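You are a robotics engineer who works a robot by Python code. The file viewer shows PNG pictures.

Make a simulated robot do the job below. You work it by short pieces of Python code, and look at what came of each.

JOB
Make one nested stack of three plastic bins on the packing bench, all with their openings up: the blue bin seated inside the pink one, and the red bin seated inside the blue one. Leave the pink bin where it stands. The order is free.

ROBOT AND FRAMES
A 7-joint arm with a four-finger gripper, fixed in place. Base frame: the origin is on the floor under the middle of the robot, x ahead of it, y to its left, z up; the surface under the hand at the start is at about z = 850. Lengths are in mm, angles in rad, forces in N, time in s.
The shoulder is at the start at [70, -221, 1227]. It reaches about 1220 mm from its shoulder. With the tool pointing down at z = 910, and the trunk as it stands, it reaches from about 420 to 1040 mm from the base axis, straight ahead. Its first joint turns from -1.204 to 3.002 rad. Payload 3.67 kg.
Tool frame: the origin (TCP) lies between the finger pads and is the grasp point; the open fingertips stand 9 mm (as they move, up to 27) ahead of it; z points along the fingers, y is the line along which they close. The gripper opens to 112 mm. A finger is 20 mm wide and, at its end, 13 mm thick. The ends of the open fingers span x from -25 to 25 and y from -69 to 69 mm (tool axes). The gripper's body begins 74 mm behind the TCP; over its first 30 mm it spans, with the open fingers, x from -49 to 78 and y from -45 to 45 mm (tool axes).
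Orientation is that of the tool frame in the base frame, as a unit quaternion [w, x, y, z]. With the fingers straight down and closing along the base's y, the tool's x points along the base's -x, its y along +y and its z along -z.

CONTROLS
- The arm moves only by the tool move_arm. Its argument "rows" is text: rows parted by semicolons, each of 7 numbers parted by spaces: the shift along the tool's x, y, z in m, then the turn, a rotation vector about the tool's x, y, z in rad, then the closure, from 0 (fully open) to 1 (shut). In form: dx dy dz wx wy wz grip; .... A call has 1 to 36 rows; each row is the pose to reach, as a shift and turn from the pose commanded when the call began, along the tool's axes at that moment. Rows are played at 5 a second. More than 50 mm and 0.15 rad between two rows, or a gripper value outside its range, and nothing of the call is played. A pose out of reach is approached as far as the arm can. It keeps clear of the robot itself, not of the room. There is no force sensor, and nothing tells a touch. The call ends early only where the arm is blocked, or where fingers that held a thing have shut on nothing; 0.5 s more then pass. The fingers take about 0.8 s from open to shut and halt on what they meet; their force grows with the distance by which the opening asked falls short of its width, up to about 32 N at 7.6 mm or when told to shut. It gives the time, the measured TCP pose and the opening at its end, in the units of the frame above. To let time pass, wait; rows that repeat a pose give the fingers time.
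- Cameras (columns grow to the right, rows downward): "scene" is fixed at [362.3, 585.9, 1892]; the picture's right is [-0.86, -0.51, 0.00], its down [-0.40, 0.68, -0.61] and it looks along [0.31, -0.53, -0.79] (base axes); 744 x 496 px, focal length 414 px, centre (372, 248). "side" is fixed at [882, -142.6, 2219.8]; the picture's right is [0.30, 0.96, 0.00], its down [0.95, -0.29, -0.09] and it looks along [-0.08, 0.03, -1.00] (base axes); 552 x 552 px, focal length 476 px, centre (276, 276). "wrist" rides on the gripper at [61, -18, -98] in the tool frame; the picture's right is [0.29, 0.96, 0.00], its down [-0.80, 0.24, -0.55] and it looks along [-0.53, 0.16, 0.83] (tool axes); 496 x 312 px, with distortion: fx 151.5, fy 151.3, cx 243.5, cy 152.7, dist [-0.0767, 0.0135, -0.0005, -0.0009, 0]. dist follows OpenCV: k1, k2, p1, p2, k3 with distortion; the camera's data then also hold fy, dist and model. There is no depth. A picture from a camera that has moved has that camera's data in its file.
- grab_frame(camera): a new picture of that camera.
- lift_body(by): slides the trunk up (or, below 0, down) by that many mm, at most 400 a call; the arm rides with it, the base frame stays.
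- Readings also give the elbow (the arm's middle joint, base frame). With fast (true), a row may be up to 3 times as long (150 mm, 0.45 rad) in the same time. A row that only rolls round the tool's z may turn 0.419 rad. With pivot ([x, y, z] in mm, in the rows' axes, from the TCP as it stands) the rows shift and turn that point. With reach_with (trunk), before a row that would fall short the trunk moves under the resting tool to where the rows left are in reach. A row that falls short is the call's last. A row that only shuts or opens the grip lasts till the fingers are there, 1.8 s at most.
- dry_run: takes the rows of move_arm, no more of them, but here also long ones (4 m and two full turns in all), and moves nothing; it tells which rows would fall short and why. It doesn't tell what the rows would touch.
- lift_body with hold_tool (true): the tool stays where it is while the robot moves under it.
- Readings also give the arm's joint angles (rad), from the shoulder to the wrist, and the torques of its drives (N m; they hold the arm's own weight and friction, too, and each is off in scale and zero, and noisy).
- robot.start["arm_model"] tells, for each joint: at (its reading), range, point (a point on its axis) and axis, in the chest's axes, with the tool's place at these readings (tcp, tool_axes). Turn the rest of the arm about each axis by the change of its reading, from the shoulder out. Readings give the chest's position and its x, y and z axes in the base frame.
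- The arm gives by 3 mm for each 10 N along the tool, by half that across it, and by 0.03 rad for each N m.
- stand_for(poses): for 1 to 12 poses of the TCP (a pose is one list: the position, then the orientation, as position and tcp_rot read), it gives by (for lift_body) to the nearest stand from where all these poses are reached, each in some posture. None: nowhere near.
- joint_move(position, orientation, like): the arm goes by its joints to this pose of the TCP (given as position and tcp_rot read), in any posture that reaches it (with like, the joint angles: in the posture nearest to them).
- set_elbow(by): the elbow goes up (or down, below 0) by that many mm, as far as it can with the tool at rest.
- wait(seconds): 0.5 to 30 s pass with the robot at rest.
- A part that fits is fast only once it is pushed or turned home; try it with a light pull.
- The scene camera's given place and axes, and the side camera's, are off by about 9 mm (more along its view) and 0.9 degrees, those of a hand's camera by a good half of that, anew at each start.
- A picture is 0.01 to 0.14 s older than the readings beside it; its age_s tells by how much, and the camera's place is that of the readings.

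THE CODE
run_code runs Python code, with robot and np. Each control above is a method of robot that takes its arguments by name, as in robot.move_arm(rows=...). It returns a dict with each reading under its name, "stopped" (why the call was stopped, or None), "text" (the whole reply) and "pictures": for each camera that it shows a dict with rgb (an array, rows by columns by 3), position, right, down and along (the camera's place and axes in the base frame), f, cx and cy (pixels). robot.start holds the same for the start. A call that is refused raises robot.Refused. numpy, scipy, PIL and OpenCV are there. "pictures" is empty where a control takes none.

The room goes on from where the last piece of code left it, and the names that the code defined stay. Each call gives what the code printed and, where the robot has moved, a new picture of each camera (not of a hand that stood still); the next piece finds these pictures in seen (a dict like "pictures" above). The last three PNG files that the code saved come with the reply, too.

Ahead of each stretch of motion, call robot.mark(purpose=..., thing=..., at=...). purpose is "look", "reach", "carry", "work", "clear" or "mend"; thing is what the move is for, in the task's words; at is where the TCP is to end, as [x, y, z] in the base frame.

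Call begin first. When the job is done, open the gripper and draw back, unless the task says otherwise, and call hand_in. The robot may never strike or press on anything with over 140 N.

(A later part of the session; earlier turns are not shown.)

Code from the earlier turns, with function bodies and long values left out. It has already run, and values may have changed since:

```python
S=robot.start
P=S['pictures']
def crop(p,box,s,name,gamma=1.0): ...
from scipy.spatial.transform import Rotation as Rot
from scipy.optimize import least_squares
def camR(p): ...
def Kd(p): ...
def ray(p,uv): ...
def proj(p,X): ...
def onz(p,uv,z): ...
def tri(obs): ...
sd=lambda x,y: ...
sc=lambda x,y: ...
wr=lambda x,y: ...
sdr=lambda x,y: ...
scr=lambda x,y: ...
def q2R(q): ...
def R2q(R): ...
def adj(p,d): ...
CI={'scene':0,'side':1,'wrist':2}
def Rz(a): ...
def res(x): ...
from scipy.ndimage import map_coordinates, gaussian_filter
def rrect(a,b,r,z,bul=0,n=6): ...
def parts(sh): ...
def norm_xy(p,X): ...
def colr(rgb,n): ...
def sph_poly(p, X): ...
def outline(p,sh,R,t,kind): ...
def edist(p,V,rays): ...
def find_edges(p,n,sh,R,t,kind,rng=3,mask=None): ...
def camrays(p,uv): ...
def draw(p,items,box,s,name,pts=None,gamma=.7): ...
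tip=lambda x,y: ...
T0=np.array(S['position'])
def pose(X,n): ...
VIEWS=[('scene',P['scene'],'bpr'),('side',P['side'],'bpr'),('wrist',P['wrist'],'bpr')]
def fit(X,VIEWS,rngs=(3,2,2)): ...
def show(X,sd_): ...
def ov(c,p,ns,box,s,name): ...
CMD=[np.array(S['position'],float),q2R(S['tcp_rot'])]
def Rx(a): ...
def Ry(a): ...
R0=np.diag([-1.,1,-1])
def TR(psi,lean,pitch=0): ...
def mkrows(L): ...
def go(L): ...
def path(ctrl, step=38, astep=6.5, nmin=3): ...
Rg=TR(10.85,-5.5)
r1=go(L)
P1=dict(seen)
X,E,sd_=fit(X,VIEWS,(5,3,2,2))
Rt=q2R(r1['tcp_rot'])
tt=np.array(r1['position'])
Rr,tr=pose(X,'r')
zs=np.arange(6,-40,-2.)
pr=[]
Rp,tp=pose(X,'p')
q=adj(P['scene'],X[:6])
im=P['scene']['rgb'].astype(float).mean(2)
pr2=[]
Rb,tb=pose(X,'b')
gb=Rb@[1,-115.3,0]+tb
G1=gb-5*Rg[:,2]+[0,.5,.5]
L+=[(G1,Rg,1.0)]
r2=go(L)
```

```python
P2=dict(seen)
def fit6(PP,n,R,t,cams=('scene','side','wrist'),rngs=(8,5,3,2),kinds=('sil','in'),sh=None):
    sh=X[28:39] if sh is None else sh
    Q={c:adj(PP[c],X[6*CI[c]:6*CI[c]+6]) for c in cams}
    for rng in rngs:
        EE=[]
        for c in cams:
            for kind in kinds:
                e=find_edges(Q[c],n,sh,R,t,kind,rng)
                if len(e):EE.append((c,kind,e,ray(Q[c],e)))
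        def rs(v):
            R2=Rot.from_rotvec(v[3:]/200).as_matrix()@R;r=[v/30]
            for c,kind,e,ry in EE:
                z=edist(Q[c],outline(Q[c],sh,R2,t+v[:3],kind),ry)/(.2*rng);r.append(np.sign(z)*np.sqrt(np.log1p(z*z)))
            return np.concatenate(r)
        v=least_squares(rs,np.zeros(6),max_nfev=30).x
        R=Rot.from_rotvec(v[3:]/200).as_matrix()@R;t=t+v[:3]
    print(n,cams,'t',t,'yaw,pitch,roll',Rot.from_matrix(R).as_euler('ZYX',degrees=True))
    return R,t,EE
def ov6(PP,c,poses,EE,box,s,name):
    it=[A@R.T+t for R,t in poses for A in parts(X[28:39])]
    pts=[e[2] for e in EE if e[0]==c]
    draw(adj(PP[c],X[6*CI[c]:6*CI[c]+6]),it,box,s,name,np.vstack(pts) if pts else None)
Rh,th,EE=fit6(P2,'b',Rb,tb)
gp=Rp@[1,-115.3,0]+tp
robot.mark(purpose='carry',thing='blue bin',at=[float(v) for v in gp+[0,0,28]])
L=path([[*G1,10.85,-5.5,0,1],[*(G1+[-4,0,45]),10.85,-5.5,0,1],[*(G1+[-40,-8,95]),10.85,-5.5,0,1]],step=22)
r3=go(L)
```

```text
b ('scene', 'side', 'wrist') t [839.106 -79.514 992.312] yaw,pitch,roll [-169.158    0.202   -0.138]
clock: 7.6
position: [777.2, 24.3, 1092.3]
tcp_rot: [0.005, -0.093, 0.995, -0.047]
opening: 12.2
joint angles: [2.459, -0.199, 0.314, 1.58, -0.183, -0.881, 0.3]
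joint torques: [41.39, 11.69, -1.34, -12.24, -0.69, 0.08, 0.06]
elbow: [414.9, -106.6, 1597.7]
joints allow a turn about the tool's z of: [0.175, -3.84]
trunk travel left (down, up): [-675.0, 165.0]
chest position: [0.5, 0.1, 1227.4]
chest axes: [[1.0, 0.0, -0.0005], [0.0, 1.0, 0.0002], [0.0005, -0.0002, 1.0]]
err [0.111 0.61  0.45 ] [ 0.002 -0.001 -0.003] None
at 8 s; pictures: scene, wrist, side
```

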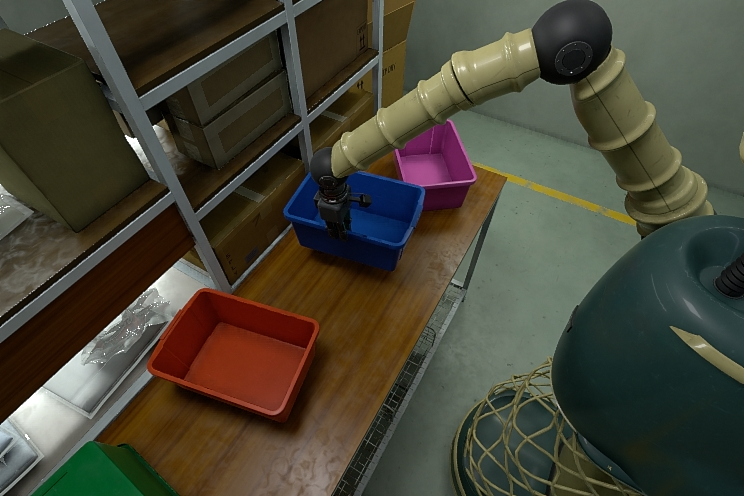

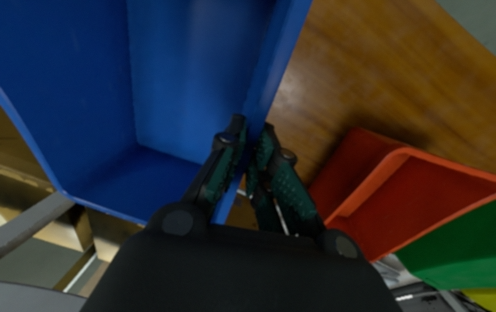

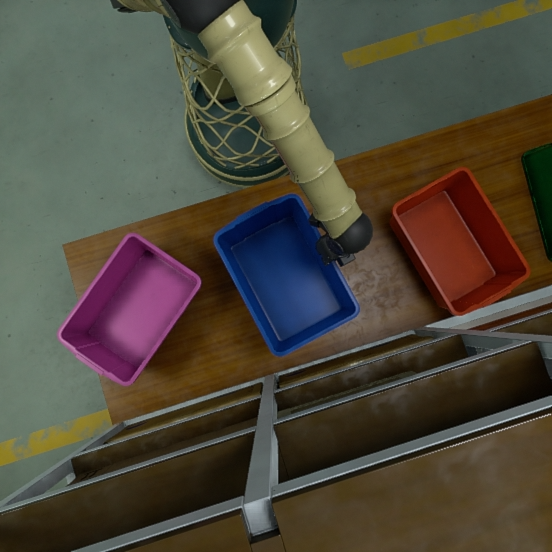

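```python
P3=dict(seen)
def TP(r): return q2R(r['tcp_rot']),np.array(r['position'],float)
Rh3,th3,EE=fit6(P3,'b',Rh,th+TP(r3)[1]-TP(r2)[1])
ov6(P3,'wrist',[(Rh3,th3)],EE,(0,0,496,312),3,'a.png');ov6(P3,'scene',[(Rh3,th3)],EE,(260,110,490,290),5,'b.png')
fit6(P3,'b',Rh3,th3,('scene','side'));fit6(P3,'b',Rh3,th3,('wrist',))
Rt,tt=TP(r3);Rin=Rt.T@Rh3;tin=Rt.T@(th3-tt);print(tin)
def tcp_for(Rbin,tbin):
    R=Rbin@Rin.T;return R,tbin-R@tin
def ang(R):
    e=Rot.from_matrix(R@R0).as_euler('ZYX',degrees=True);return [e[0],e[2],e[1]]
Rf,tf=tcp_for(Rp,tp+[0,0,165]);print(ang(Rf),tf)
a=ang(Rf)
L=path([[*CMD[0],10.85,-5.5,0,1],[745,5,1180,14,-5.5,0,1],[680,-130,1190,50,a[1],a[2],1],[645,-380,1190,100,a[1],a[2],1],[tf[0],tf[1],1190,*a,1],[*tf,*a,1]],step=34,astep=6)
print(len(L))
A=np.vstack(parts(X[28:39]))
for p,R,g in L:
    W=(A@Rin.T+tin)@R.T+p;print(p.round(),np.round(ang(R)),(R@tin+p).round(),W.min(0).round(),W.max(0).round())
print(robot.dry_run(rows=mkrows(L+[(tf-[0,0,150],Rf,1)]))['text'])
```

```text
b ('scene', 'side', 'wrist') t [ 797.77   -88.493 1085.35 ] yaw,pitch,roll [-169.268    0.064   -1.542]
b ('scene', 'side') t [ 797.84   -88.635 1085.159] yaw,pitch,roll [-169.294   -0.004   -1.6  ]
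b ('wrist',) t [ 795.186  -88.778 1084.849] yaw,pitch,roll [-169.231    0.619   -1.493]
[   0.704 -113.483   17.738]
[np.float64(128.25477533727556), np.float64(-6.957565703684762), np.float64(-0.006407454383866709)] [ 662.934 -568.828 1160.234]
25
[ 773.   21. 1102.] [11. -6. -0.] [ 795.  -91. 1095.] [ 609. -238.  951.] [ 981.   55. 1097.]
[ 765.   15. 1121.] [12. -6. -0.] [ 790.  -97. 1114.] [ 602. -246.  970.] [ 977.   52. 1116.]
[ 752.    2. 1148.] [16. -6. -0.] [ 782. -109. 1141.] [ 591. -264.  997.] [ 973.   47. 1143.]
[ 737.  -18. 1169.] [20. -6. -0.] [ 777. -126. 1163.] [ 582. -290. 1019.] [ 971.   39. 1164.]
[ 724.  -40. 1181.] [26. -6. -0.] [ 774. -144. 1175.] [ 577. -318. 1032.] [ 971.   30. 1176.]
[ 713.  -62. 1185.] [32. -6. -0.] [ 773. -160. 1180.] [ 574. -342. 1037.] [ 971.   22. 1180.]
[ 703.  -85. 1186.] [38. -6. -0.] [ 772. -176. 1182.] [ 574. -365. 1039.] [ 970.   13. 1182.]
[ 694. -108. 1188.] [43. -7. -0.] [ 773. -192. 1183.] [ 577. -386. 1041.] [ 968.    2. 1183.]
[ 687. -133. 1188.] [49. -7. -0.] [ 773. -209. 1184.] [ 582. -406. 1042.] [ 965.  -12. 1184.]
[ 680. -159. 1189.] [55. -7. -0.] [ 774. -226. 1185.] [ 588. -424. 1043.] [ 960.  -27. 1184.]
[ 674. -186. 1190.] [61. -7. -0.] [ 774. -243. 1186.] [ 596. -441. 1044.] [ 953.  -44. 1185.]
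[ 669. -213. 1190.] [67. -7. -0.] [ 774. -260. 1186.] [ 604. -456. 1044.] [ 944.  -64. 1185.]
[ 664. -242. 1190.] [72. -7. -0.] [ 774. -277. 1186.] [ 614. -470. 1045.] [ 933.  -85. 1185.]
[ 660. -271. 1190.] [78. -7. -0.] [ 773. -295. 1186.] [ 625. -482. 1045.] [ 920. -108. 1185.]
[ 657. -300. 1190.] [84. -7. -0.] [ 771. -313. 1186.] [ 636. -496. 1045.] [ 906. -133. 1185.]
[ 654. -331. 1190.] [90. -7. -0.] [ 769. -332. 1186.] [ 648. -512. 1045.] [ 890. -161. 1185.]
[ 652. -362. 1190.] [95. -7. -0.] [ 766. -352. 1186.] [ 633. -535. 1045.] [ 900. -173. 1185.]
[ 651. -394. 1190.] [101.  -7.  -0.] [ 764. -373. 1186.] [ 618. -559. 1045.] [ 910. -187. 1185.]
[ 651. -427. 1190.] [107.  -7.  -0.] [ 761. -395. 1186.] [ 604. -586. 1045.] [ 919. -203. 1185.]
[ 653. -460. 1190.] [112.  -7.  -0.] [ 760. -418. 1186.] [ 592. -613. 1045.] [ 927. -222. 1185.]
[ 656. -492. 1190.] [117.  -7.  -0.] [ 758. -441. 1186.] [ 583. -638. 1044.] [ 933. -244. 1185.]
[ 659. -525. 1187.] [122.  -7.  -0.] [ 757. -465. 1183.] [ 575. -664. 1042.] [ 939. -267. 1182.]
[ 661. -552. 1180.] [126.  -7.  -0.] [ 755. -485. 1176.] [ 568. -684. 1035.] [ 942. -287. 1175.]
[ 663. -566. 1169.] [128.  -7.  -0.] [ 754. -496. 1165.] [ 565. -694. 1024.] [ 943. -298. 1164.]
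[ 663. -569. 1160.] [128.  -7.  -0.] [ 754. -498. 1156.] [ 564. -696. 1015.] [ 943. -300. 1155.]
every row is in reach
at 8 s; pictures: scene, wrist, side, a.png, b.png
```

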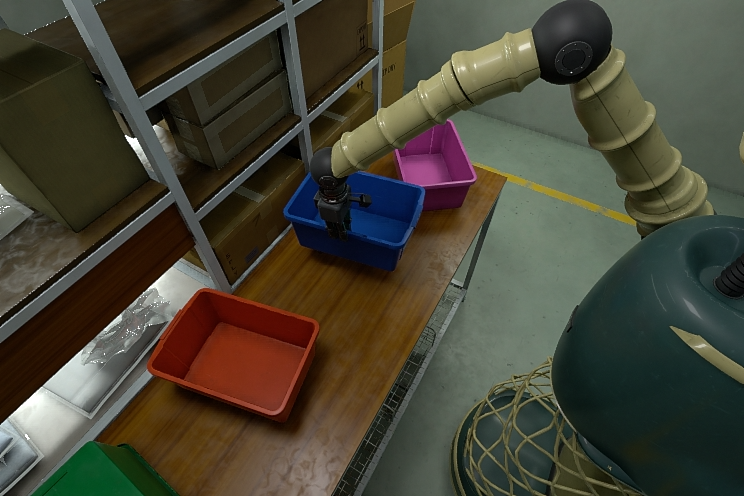

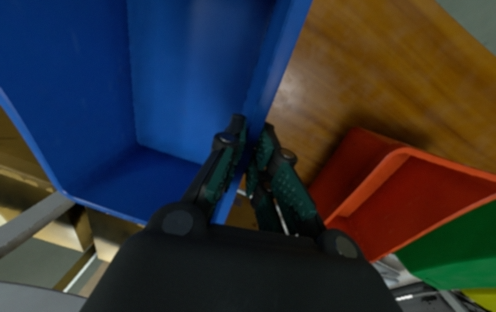

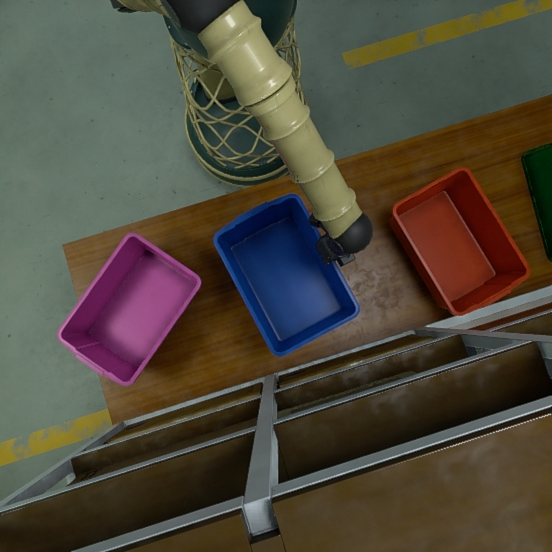

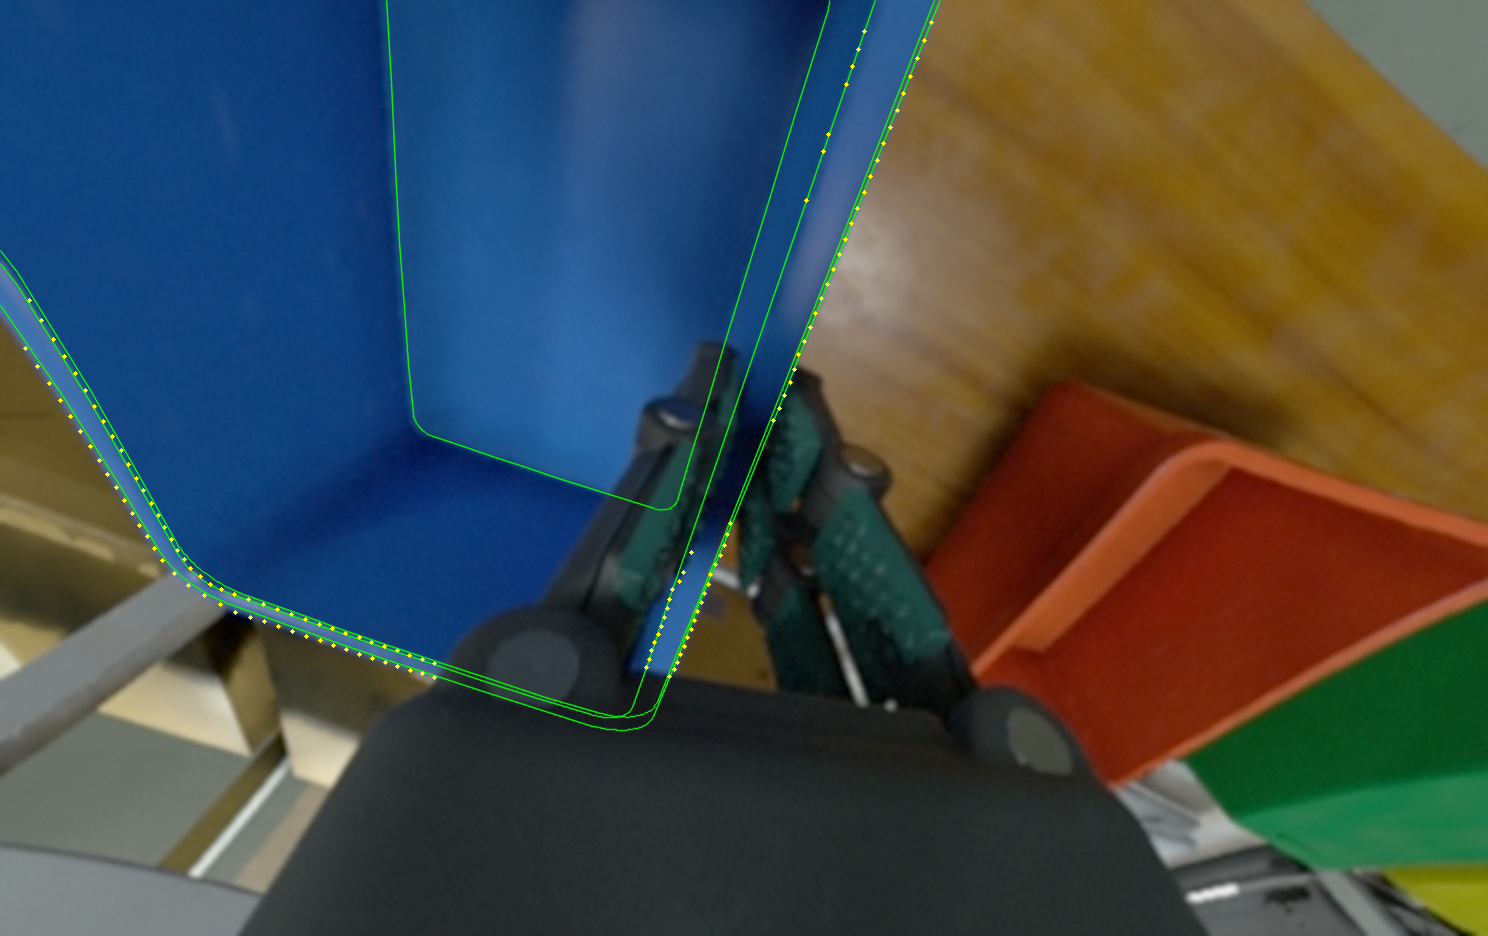

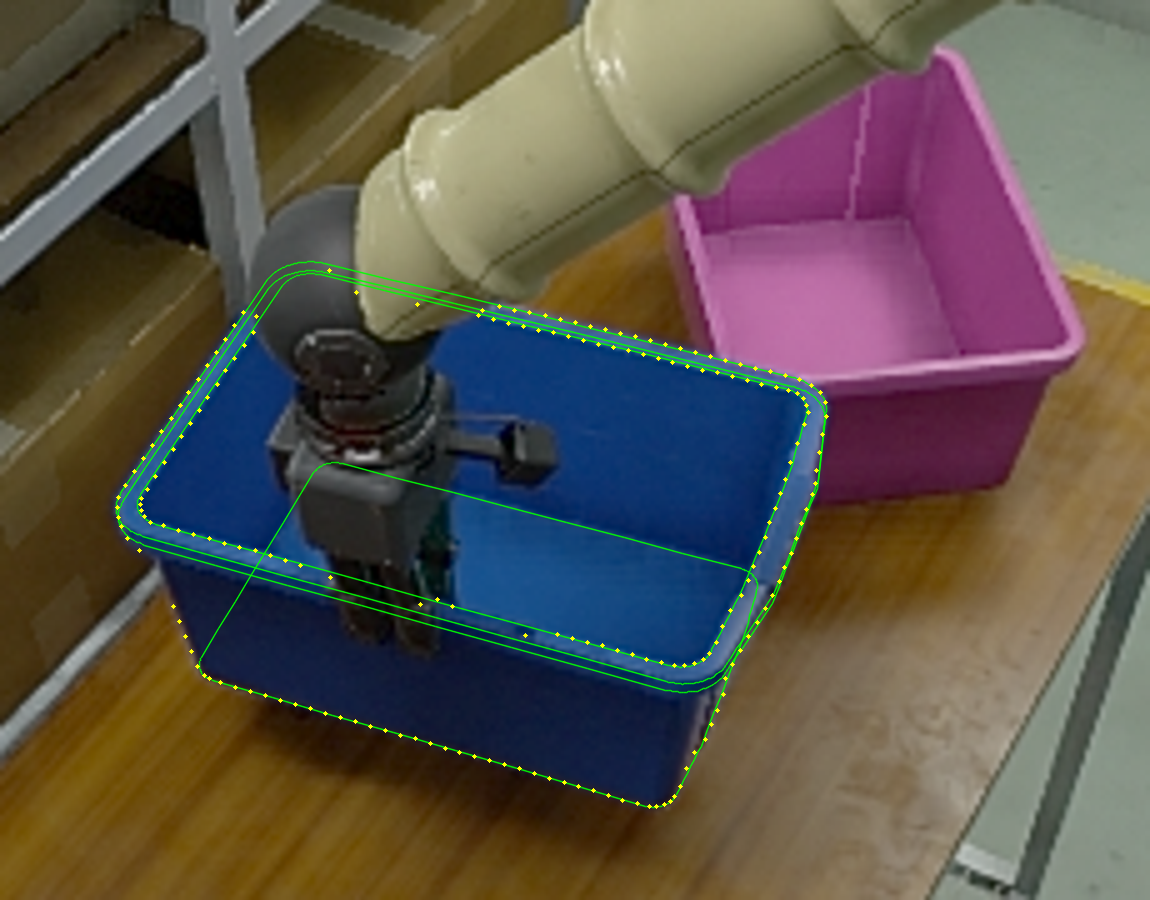

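```python
r4=go(L)
```

```text
clock: 13.1
position: [663.3, -569.5, 1160.0]
tcp_rot: [-0.052, 0.899, -0.435, 0.028]
opening: 12.2
joint angles: [2.875, 1.019, 0.126, 1.759, -1.018, -1.21, -2.019]
joint torques: [25.33, -35.91, 16.44, -7.54, -0.18, 0.77, -0.08]
elbow: [176.5, -664.4, 1486.2]
joints allow a turn about the tool's z of: [6.283, -1.047]
trunk travel left (down, up): [-675.0, 165.0]
chest position: [0.2, -0.6, 1228.6]
chest axes: [[1.0, -0.0001, -0.0002], [0.0001, 1.0, 0.0007], [0.0002, -0.0007, 1.0]]
err [ 0.366 -0.672 -0.234] [-0.006 -0.001  0.001] None
at 13 s; pictures: scene, wrist, side
```

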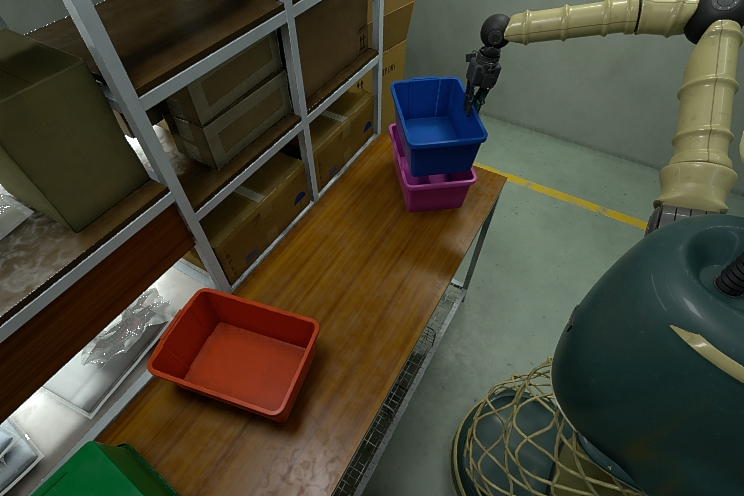

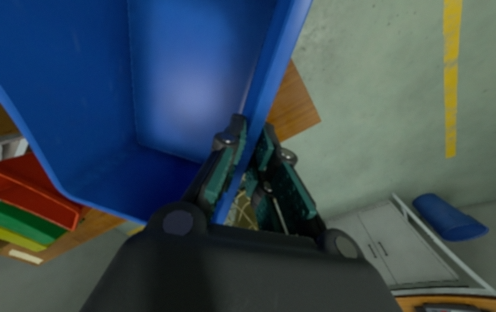

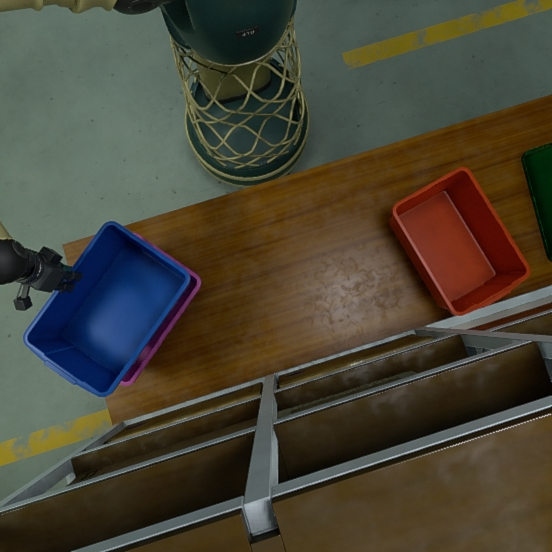

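```python
P4=dict(seen)
def colr(rgb,n):
    a=rgb.astype(float);R,G,B=a[...,0],a[...,1],a[...,2]
    return {'b':B-0.8*R-0.2*G,'p':np.minimum(R,B*1.3)-G,'r':R-1.3*G-0.3*B}[n]
Rt,tt=TP(r4);print('pred',Rt@tin+tt,Rot.from_matrix(Rt@Rin).as_euler('ZYX',degrees=True))
Rh4,th4,EE=fit6(P4,'b',Rt@Rin,Rt@tin+tt,rngs=(4,3,2))
fit6(P4,'b',Rh4,th4,('scene','side'),rngs=(3,2,2));fit6(P4,'b',Rh4,th4,('wrist',),rngs=(3,2,2))
print('pink',tp,np.degrees(X[23]))
fit6(P,'p',Rp,tp,('scene','side'),rngs=(3,2,2))
ov6(P4,'scene',[(Rh4,th4),(Rp,tp)],EE,(370,60,520,220),7,'a.png');ov6(P4,'side',[(Rh4,th4),(Rp,tp)],EE,(10,210,220,410),5,'b.png')
```

```text
pred [ 753.778 -498.865 1155.751] [-51.61   -0.298  -0.196]
b ('scene', 'side', 'wrist') t [ 753.978 -500.057 1154.984] yaw,pitch,roll [-51.893   0.291  -0.313]
b ('scene', 'side') t [ 755.071 -499.28  1154.56 ] yaw,pitch,roll [-52.024  -0.083  -0.642]
b ('wrist',) t [ 745.928 -494.032 1148.518] yaw,pitch,roll [-51.756  -0.326   3.808]
pink [ 753.515 -498.303  991.373] -51.69642745764353
p ('scene', 'side') t [ 753.515 -497.648  992.657] yaw,pitch,roll [-51.588  -0.226   0.131]
at 13 s; pictures: a.png, b.png
```

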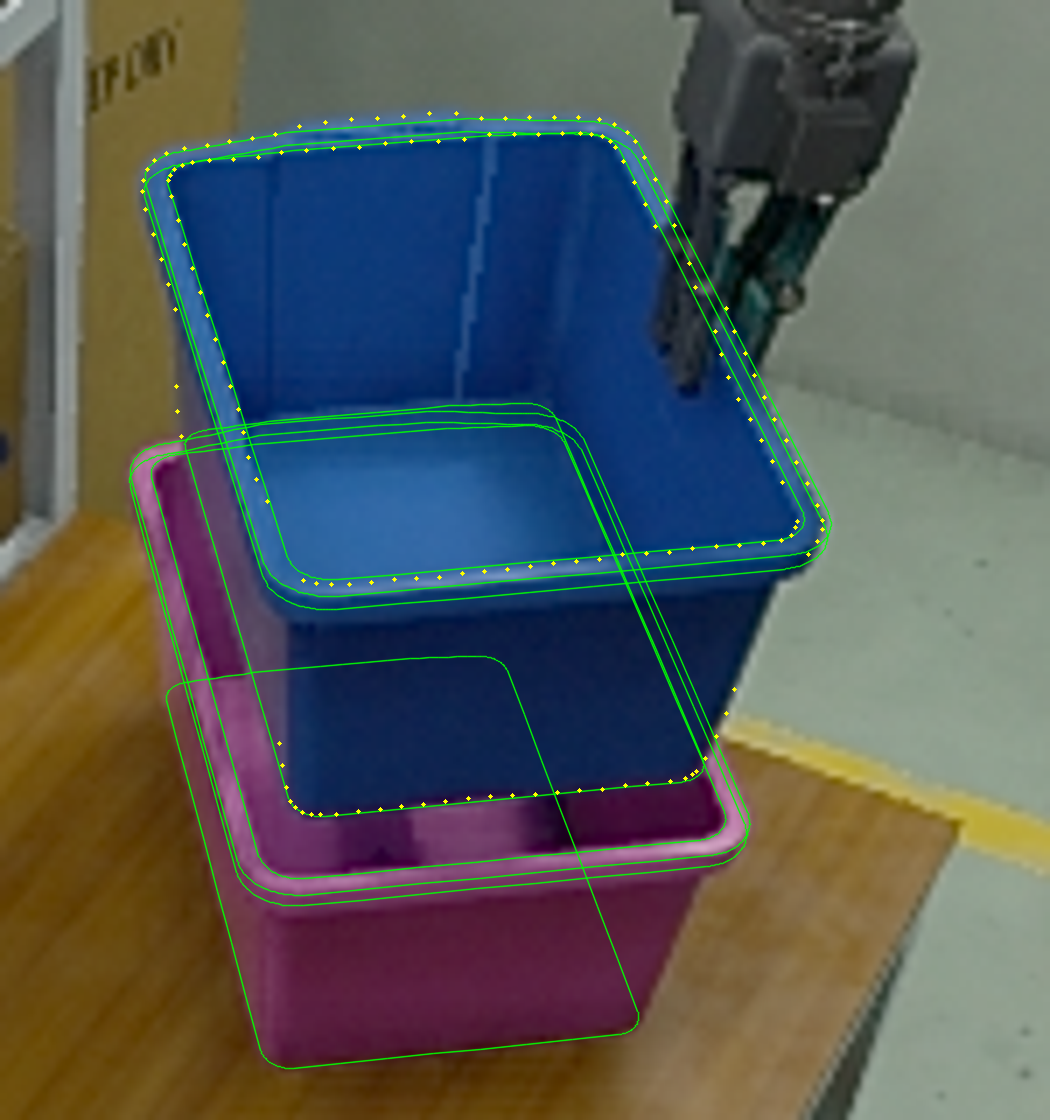

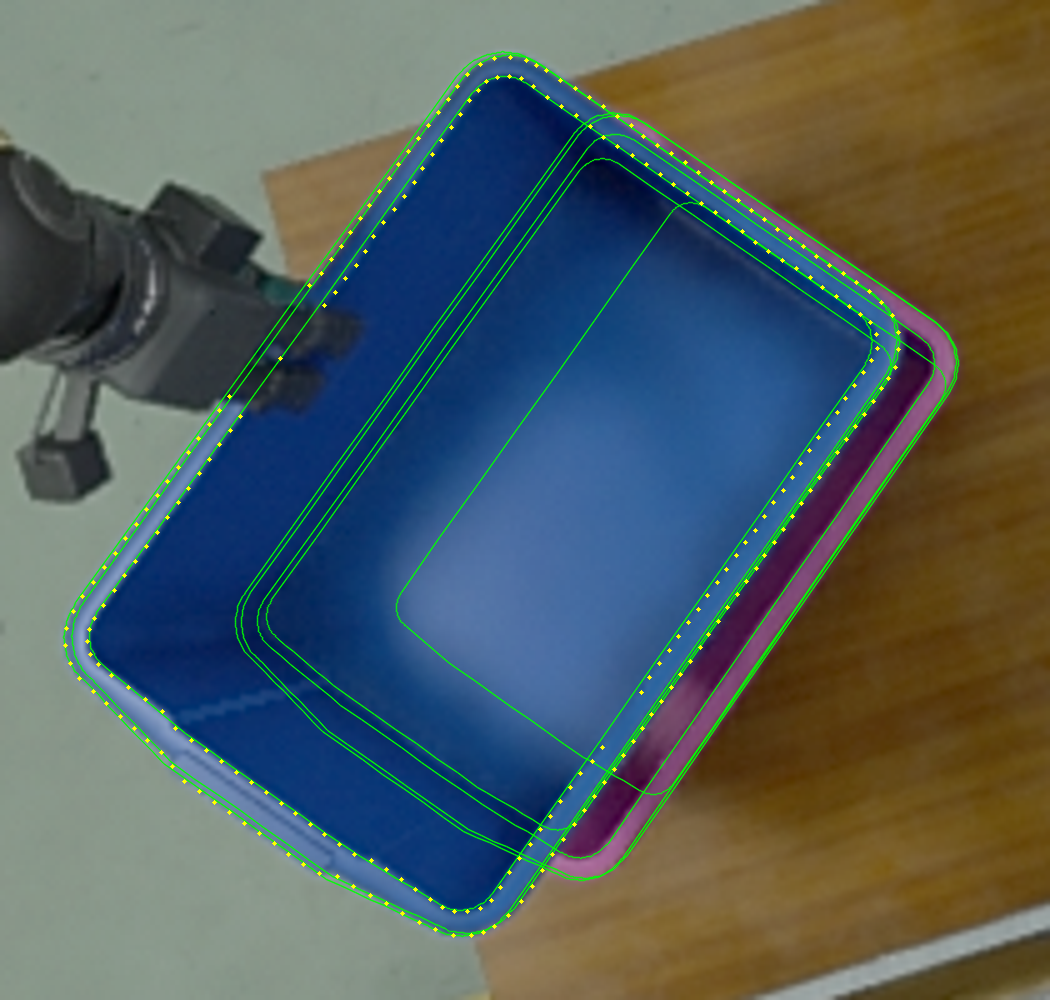

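```python
a0=ang(CMD[1]);a1=[a0[0]+.25,a0[1]-.3,a0[2]]
p0=CMD[0].copy();p1=p0+[-1.2,1.5,-(1155-991.8-30)]
L=path([[*p0,*a0,1],[p1[0],p1[1],p0[2]-30,*a1,1],[*p1,*a1,1]],step=19)
r5=go(L);P5=dict(seen)
```

```text
clock: 16.1
position: [661.3, -567.7, 1026.2]
tcp_rot: [-0.057, 0.897, -0.437, 0.026]
opening: 12.2
joint angles: [2.709, 1.068, 0.098, 1.812, -1.124, -1.005, -1.976]
joint torques: [26.92, -34.25, 15.94, -5.71, -0.19, 0.76, -0.19]
elbow: [208.2, -676.2, 1444.2]
joints allow a turn about the tool's z of: [6.283, -1.047]
trunk travel left (down, up): [-675.0, 165.0]
chest position: [0.3, -1.0, 1227.0]
chest axes: [[1.0, 0.0, -0.0003], [0.0, 1.0, 0.001], [0.0003, -0.001, 1.0]]
err [-0.434 -0.372 -0.834] [ 0.002  0.003 -0.008] None
at 16 s; pictures: scene, wrist, side
```

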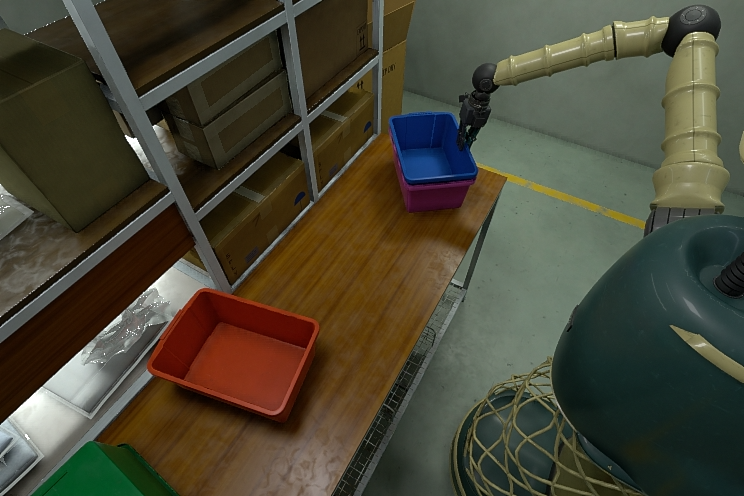

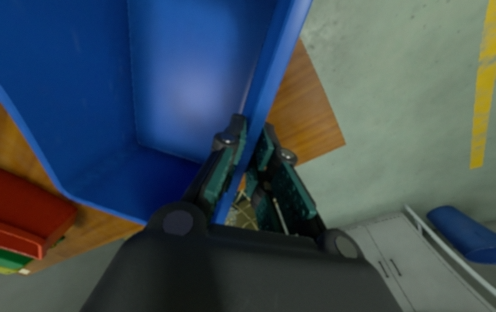

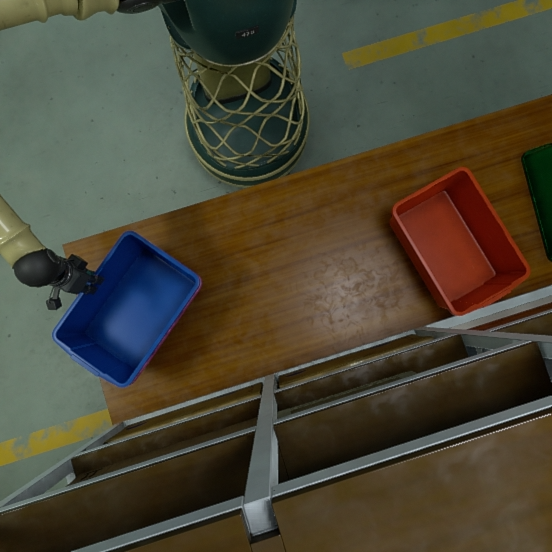

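```python
Rt,tt=TP(r5);print('pred',Rt@tin+tt,Rot.from_matrix(Rt@Rin).as_euler('ZYX',degrees=True))
Rh5,th5,EE=fit6(P5,'b',Rt@Rin,Rt@tin+tt,('scene','side'),rngs=(3,2,2))
print('outer tip',Rt@[0,6,26.5]+tt,Rt@[0,15,25]+tt)
crop(P5['scene'],(380,100,490,220),10,'a.png',.55)
crop(np.hstack([P4['wrist']['rgb'][:,:330],P5['wrist']['rgb'][:,:330]]),(0,0,660,250),3,'b.png',.6)
```

```text
pred [ 752.122 -497.462 1022.789] [-51.889   0.175   0.226]
b ('scene', 'side') t [ 758.754 -500.883 1009.684] yaw,pitch,roll [-52.885   5.741  -5.447]
outer tip [ 659.169 -569.26   999.158] [ 651.992 -574.881  999.521]
at 16 s; pictures: a.png, b.png
```

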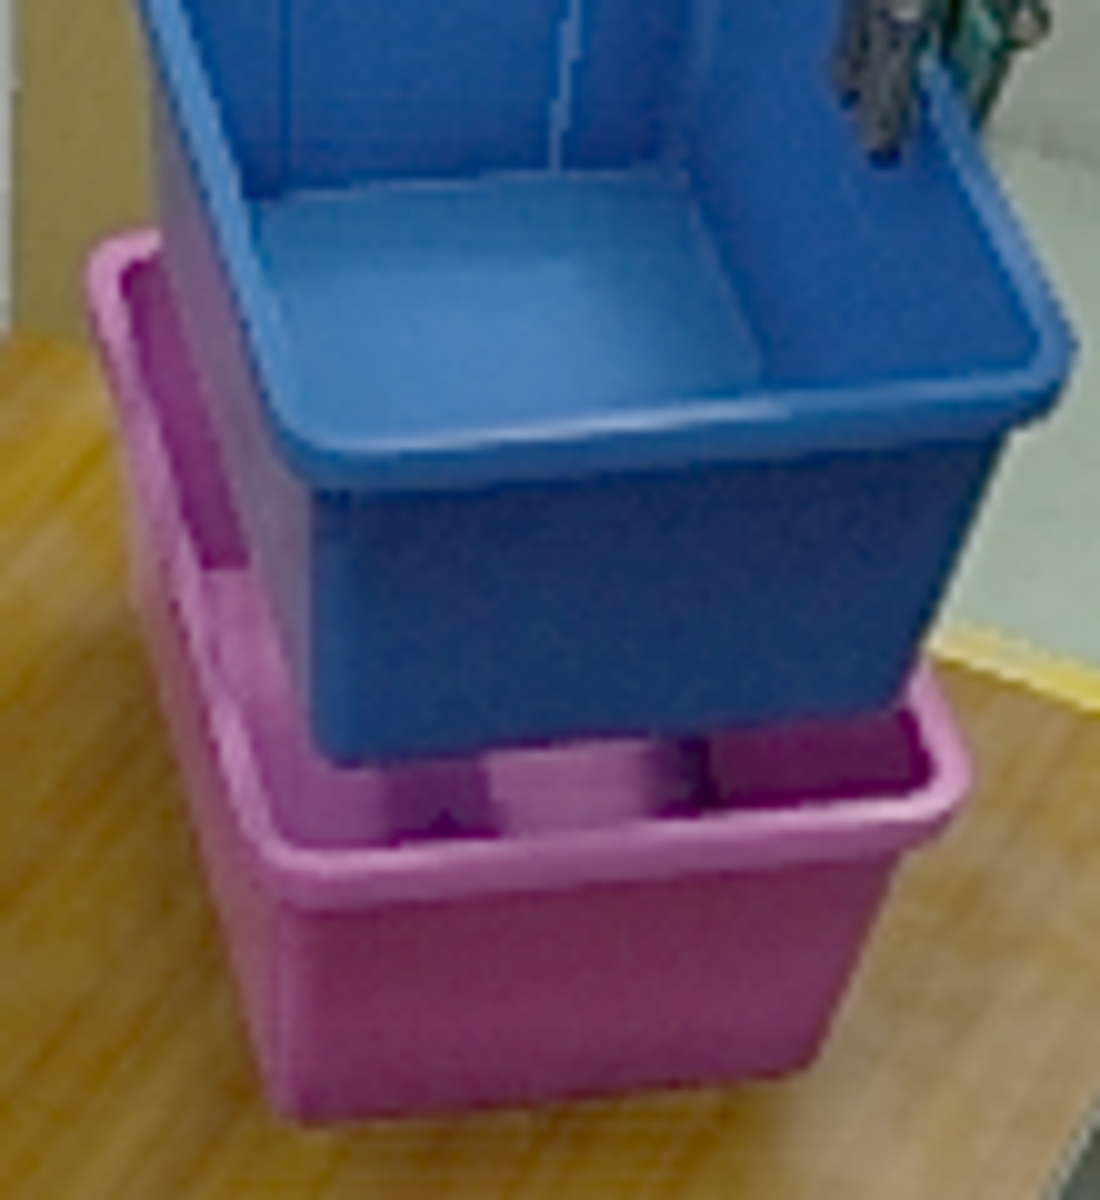

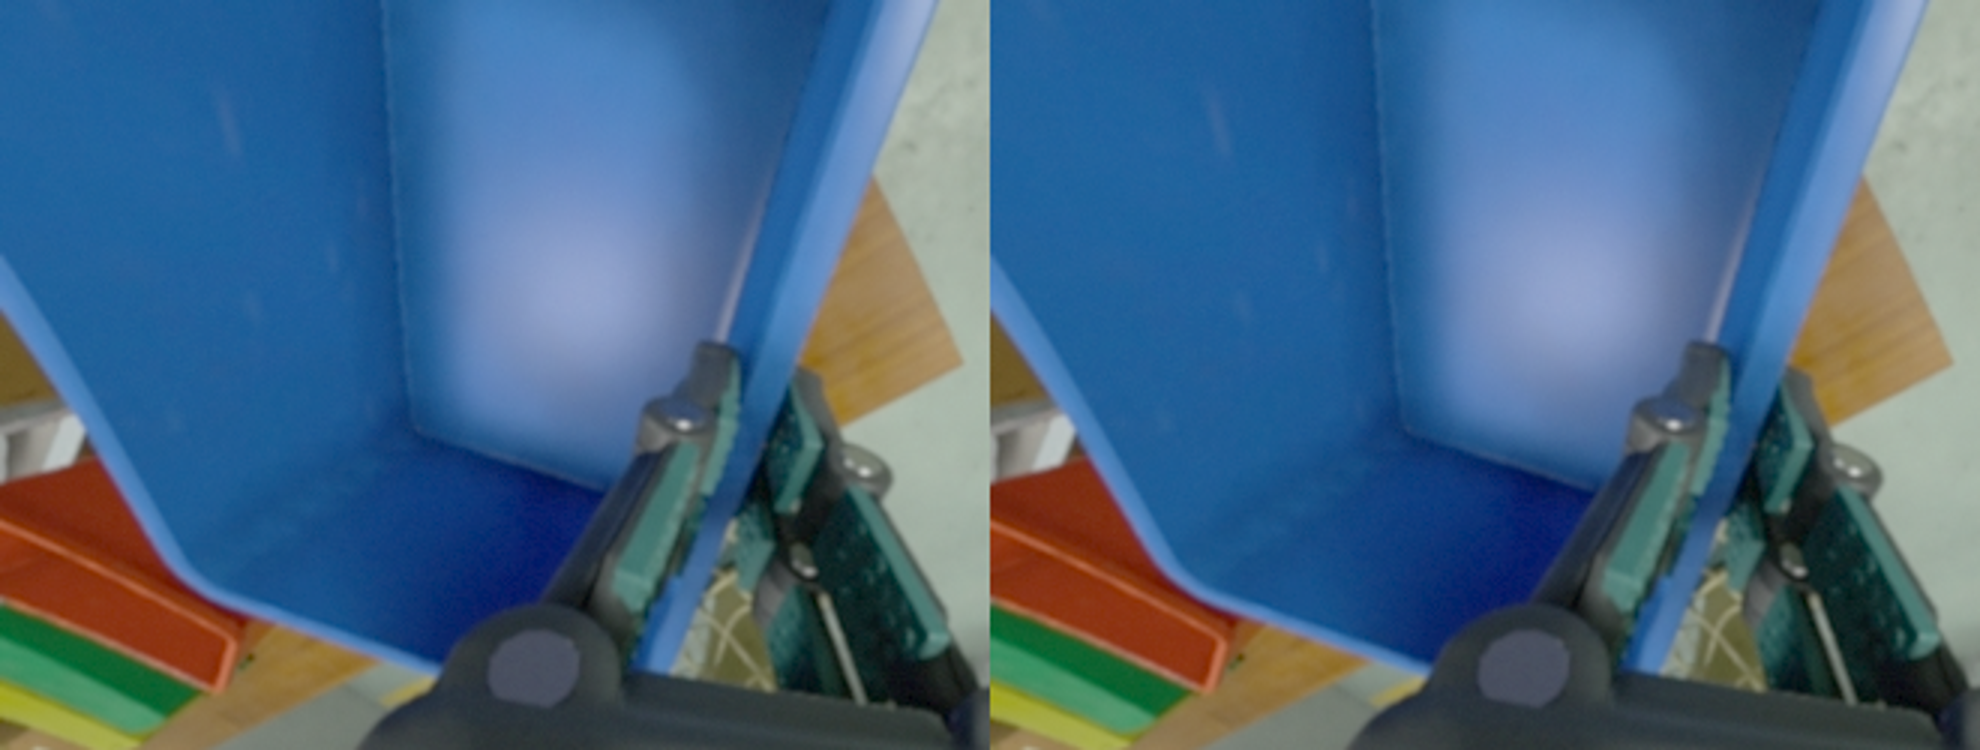

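```python
P5=dict(seen)
Rh5,th5,EE=fit6(P5,'b',Rt@Rin,Rt@tin+tt,('scene','side'),rngs=(3,2,2))
crop(P5['scene'],(380,100,490,220),10,'a.png',.55)
crop(np.hstack([P4['wrist']['rgb'][:,:330],P5['wrist']['rgb'][:,:330]]),(0,0,660,250),3,'b.png',.6)
```

```text
b ('scene', 'side') t [ 753.588 -497.719 1020.685] yaw,pitch,roll [-51.94    0.07    0.213]
at 16 s; pictures: a.png, b.png
```

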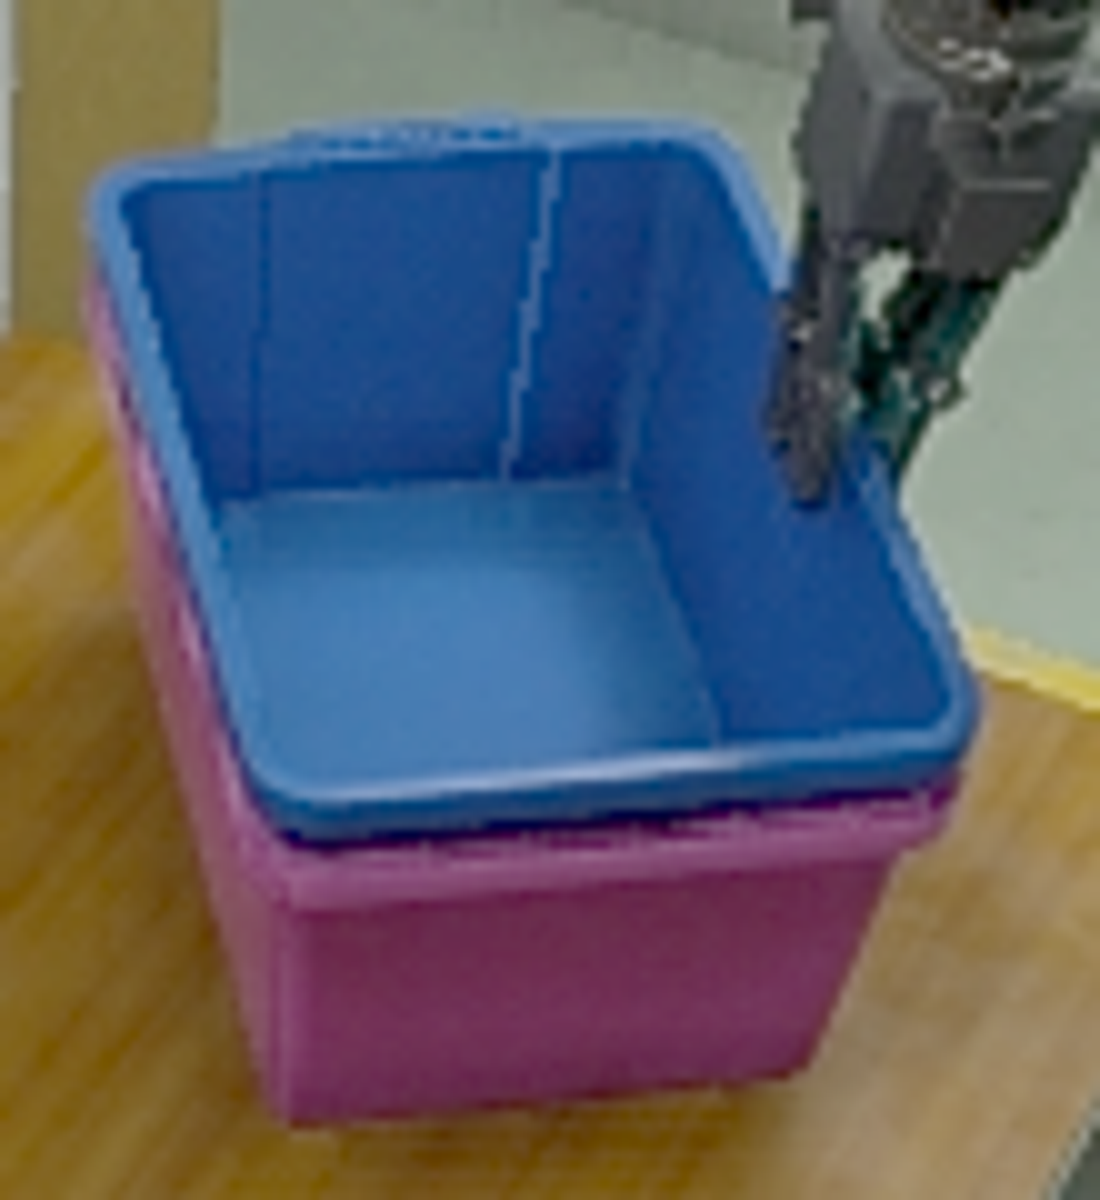

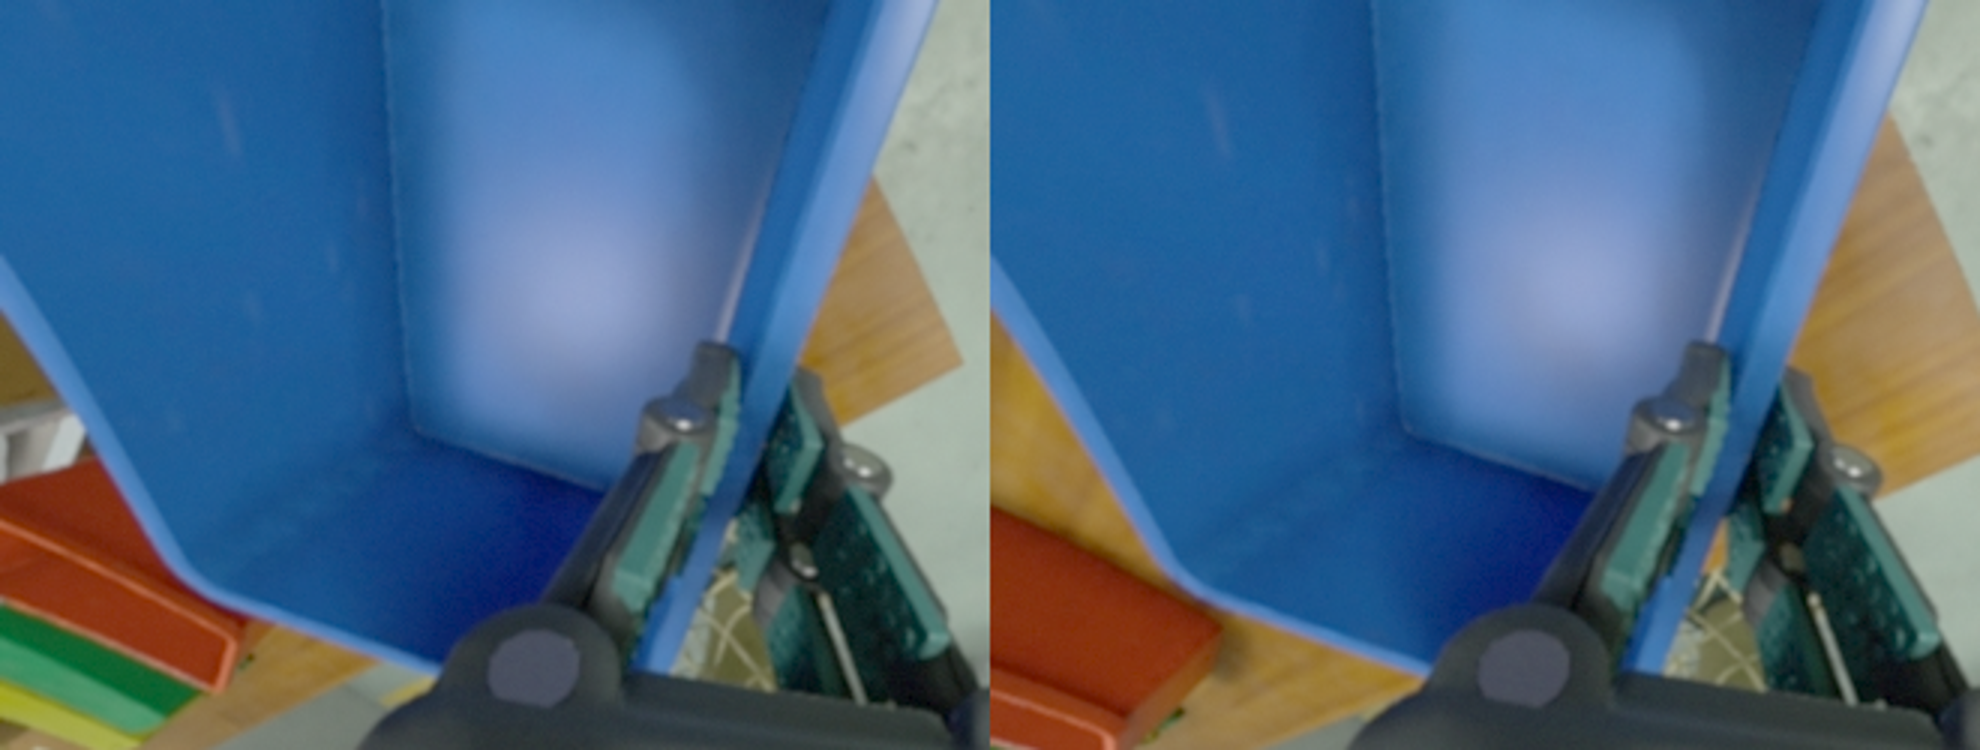

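```python
p0=CMD[0].copy();Rc=CMD[1]
r6=go([(p0-[0,0,4],Rc,1),(p0-[0,0,7],Rc,1),(p0-[0,0,9],Rc,1)])
robot.mark(purpose='clear',thing='blue bin',at=[float(v) for v in CMD[0]-60*Rc[:,2]])
r7=go([(CMD[0],Rc,.85),(CMD[0],Rc,.6)])
```

```text
clock: 16.8
position: [661.4, -567.1, 1021.5]
tcp_rot: [-0.055, 0.897, -0.437, 0.026]
opening: 12.2
joint angles: [2.7, 1.065, 0.098, 1.812, -1.124, -0.997, -1.974]
joint torques: [20.8, -31.12, 11.9, -2.43, 0.43, 0.62, -0.05]
elbow: [210.2, -675.8, 1439.9]
joints allow a turn about the tool's z of: [6.283, -1.047]
trunk travel left (down, up): [-675.0, 165.0]
chest position: [-0.0, -1.5, 1227.9]
chest axes: [[1.0, -0.0001, 0.0002], [0.0001, 1.0, 0.0004], [-0.0002, -0.0004, 1.0]]
err [-0.334  0.228  3.466] [-0.002  0.005 -0.008] None
clock: 18.2
position: [660.7, -565.9, 1016.9]
tcp_rot: [-0.059, 0.898, -0.435, 0.028]
opening: 45.2
joint angles: [2.697, 1.068, 0.096, 1.817, -1.129, -0.99, -1.976]
joint torques: [24.7, -33.6, 14.81, -5.3, -0.47, 0.35, -0.16]
elbow: [212.1, -676.3, 1440.0]
joints allow a turn about the tool's z of: [6.283, -1.047]
trunk travel left (down, up): [-675.0, 165.0]
chest position: [0.5, -1.9, 1227.8]
chest axes: [[1.0, 0.0, -0.0002], [0.0, 1.0, 0.0008], [0.0002, -0.0008, 1.0]]
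err [-1.034  1.428 -1.134] [ 0.003 -0.003 -0.003] None
at 18 s; pictures: scene, wrist, side
```

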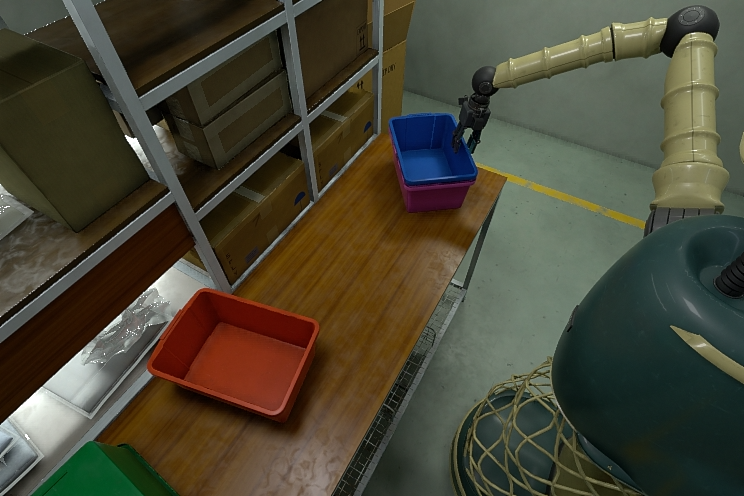

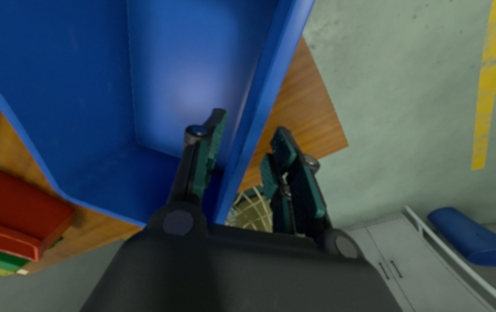

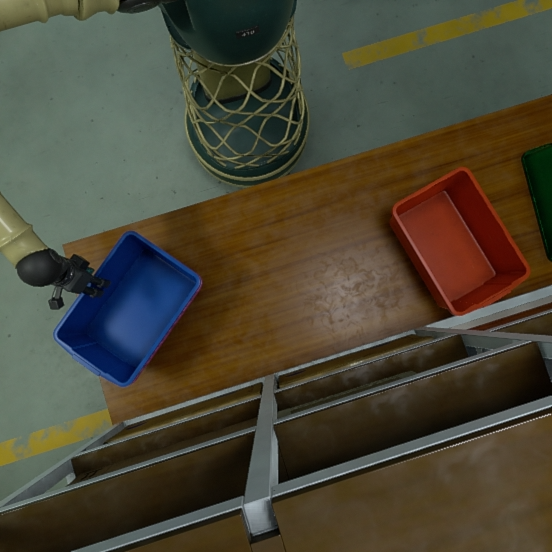

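```python
P7=dict(seen)
Rb7,tb7,EE=fit6(P7,'b',Rh5,th5-[0,0,5],('scene','side'),rngs=(3,2,2))
fit6(P7,'b',Rb7,tb7,rngs=(4,3,2))
crop(P7['scene'],(380,100,490,220),10,'a.png',.55)
Rr,tr=pose(X,'r');gr=Rr@[1,-114,0]+tr;yr=np.degrees(X[26]);Rg2=TR(yr,5.5)
a0=ang(CMD[1]);p0=CMD[0].copy();z0=CMD[1][:,2]
L=path([[*p0,*a0,.6],[*(p0-70*z0),*a0,.6],[*(p0-110*z0+[15,70,0]),a0[0]-8,a0[1],0,.6],[760,-130,1135,65,0,0,.6],[*(gr-140*Rg2[:,2]),yr,5.5,0,.6],[*(gr-55*Rg2[:,2]),yr,5.5,0,.6]],step=42,astep=7)
for p,R,g in L: print(p.round(),np.round(ang(R)))
gp=Rb7@[1,-114,0]+tb7
print(robot.dry_run(rows=mkrows(L+[(gr,Rg2,1),(gr+[-60,0,220],Rg2,1),(gp+[0,0,200],TR(-52,7),1),(gp,TR(-52,7),1)]))['text'])
```

```text
b ('scene', 'side') t [ 753.204 -496.359 1016.641] yaw,pitch,roll [-51.976   0.012   0.01 ]
b ('scene', 'side', 'wrist') t [ 751.746 -497.329 1017.463] yaw,pitch,roll [-51.974   0.557   0.189]
[ 660. -568. 1032.] [128.  -7.  -0.]
[ 659. -567. 1059.] [128.  -7.  -0.]
[ 659. -552. 1096.] [126.  -7.  -0.]
[ 665. -518. 1115.] [122.  -7.  -0.]
[ 674. -478. 1122.] [116.  -7.  -0.]
[ 683. -439. 1126.] [110.  -6.  -0.]
[ 693. -399. 1128.] [105.  -5.  -0.]
[ 703. -360. 1130.] [99. -4. -0.]
[ 712. -320. 1131.] [93. -4. -0.]
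[ 722. -280. 1132.] [87. -3.  0.]
[ 733. -241. 1132.] [81. -2.  0.]
[ 743. -201. 1133.] [76. -1.  0.]
[ 753. -162. 1133.] [70. -1.  0.]
[ 764. -122. 1134.] [64. -0.  0.]
[ 775.  -83. 1134.] [59.  1.  0.]
[ 785.  -44. 1134.] [53.  1.  0.]
[ 796.   -4. 1133.] [48.  2.  0.]
[ 808.   35. 1133.] [42.  2.  0.]
[ 819.   74. 1133.] [37.  3.  0.]
[ 830.  113. 1131.] [32.  3. -0.]
[ 841.  152. 1126.] [26.  4.  0.]
[ 852.  191. 1117.] [21.  5.  0.]
[ 861.  227. 1101.] [17.  5.  0.]
[ 868.  252. 1079.] [13.  5.  0.]
[ 869.  262. 1058.] [12.  5.  0.]
[ 869.  264. 1046.] [12.  6.  0.]
would fall short: row 29, 30 (row 29: joint 7 at its end (1 is at the shoulder); short by 248.0 mm and 1.518 rad; another posture of the arm reaches the last pose; with reach_with the robot looks for a place from which the rows are in reach)
at 18 s; pictures: scene, wrist, side, a.png
```

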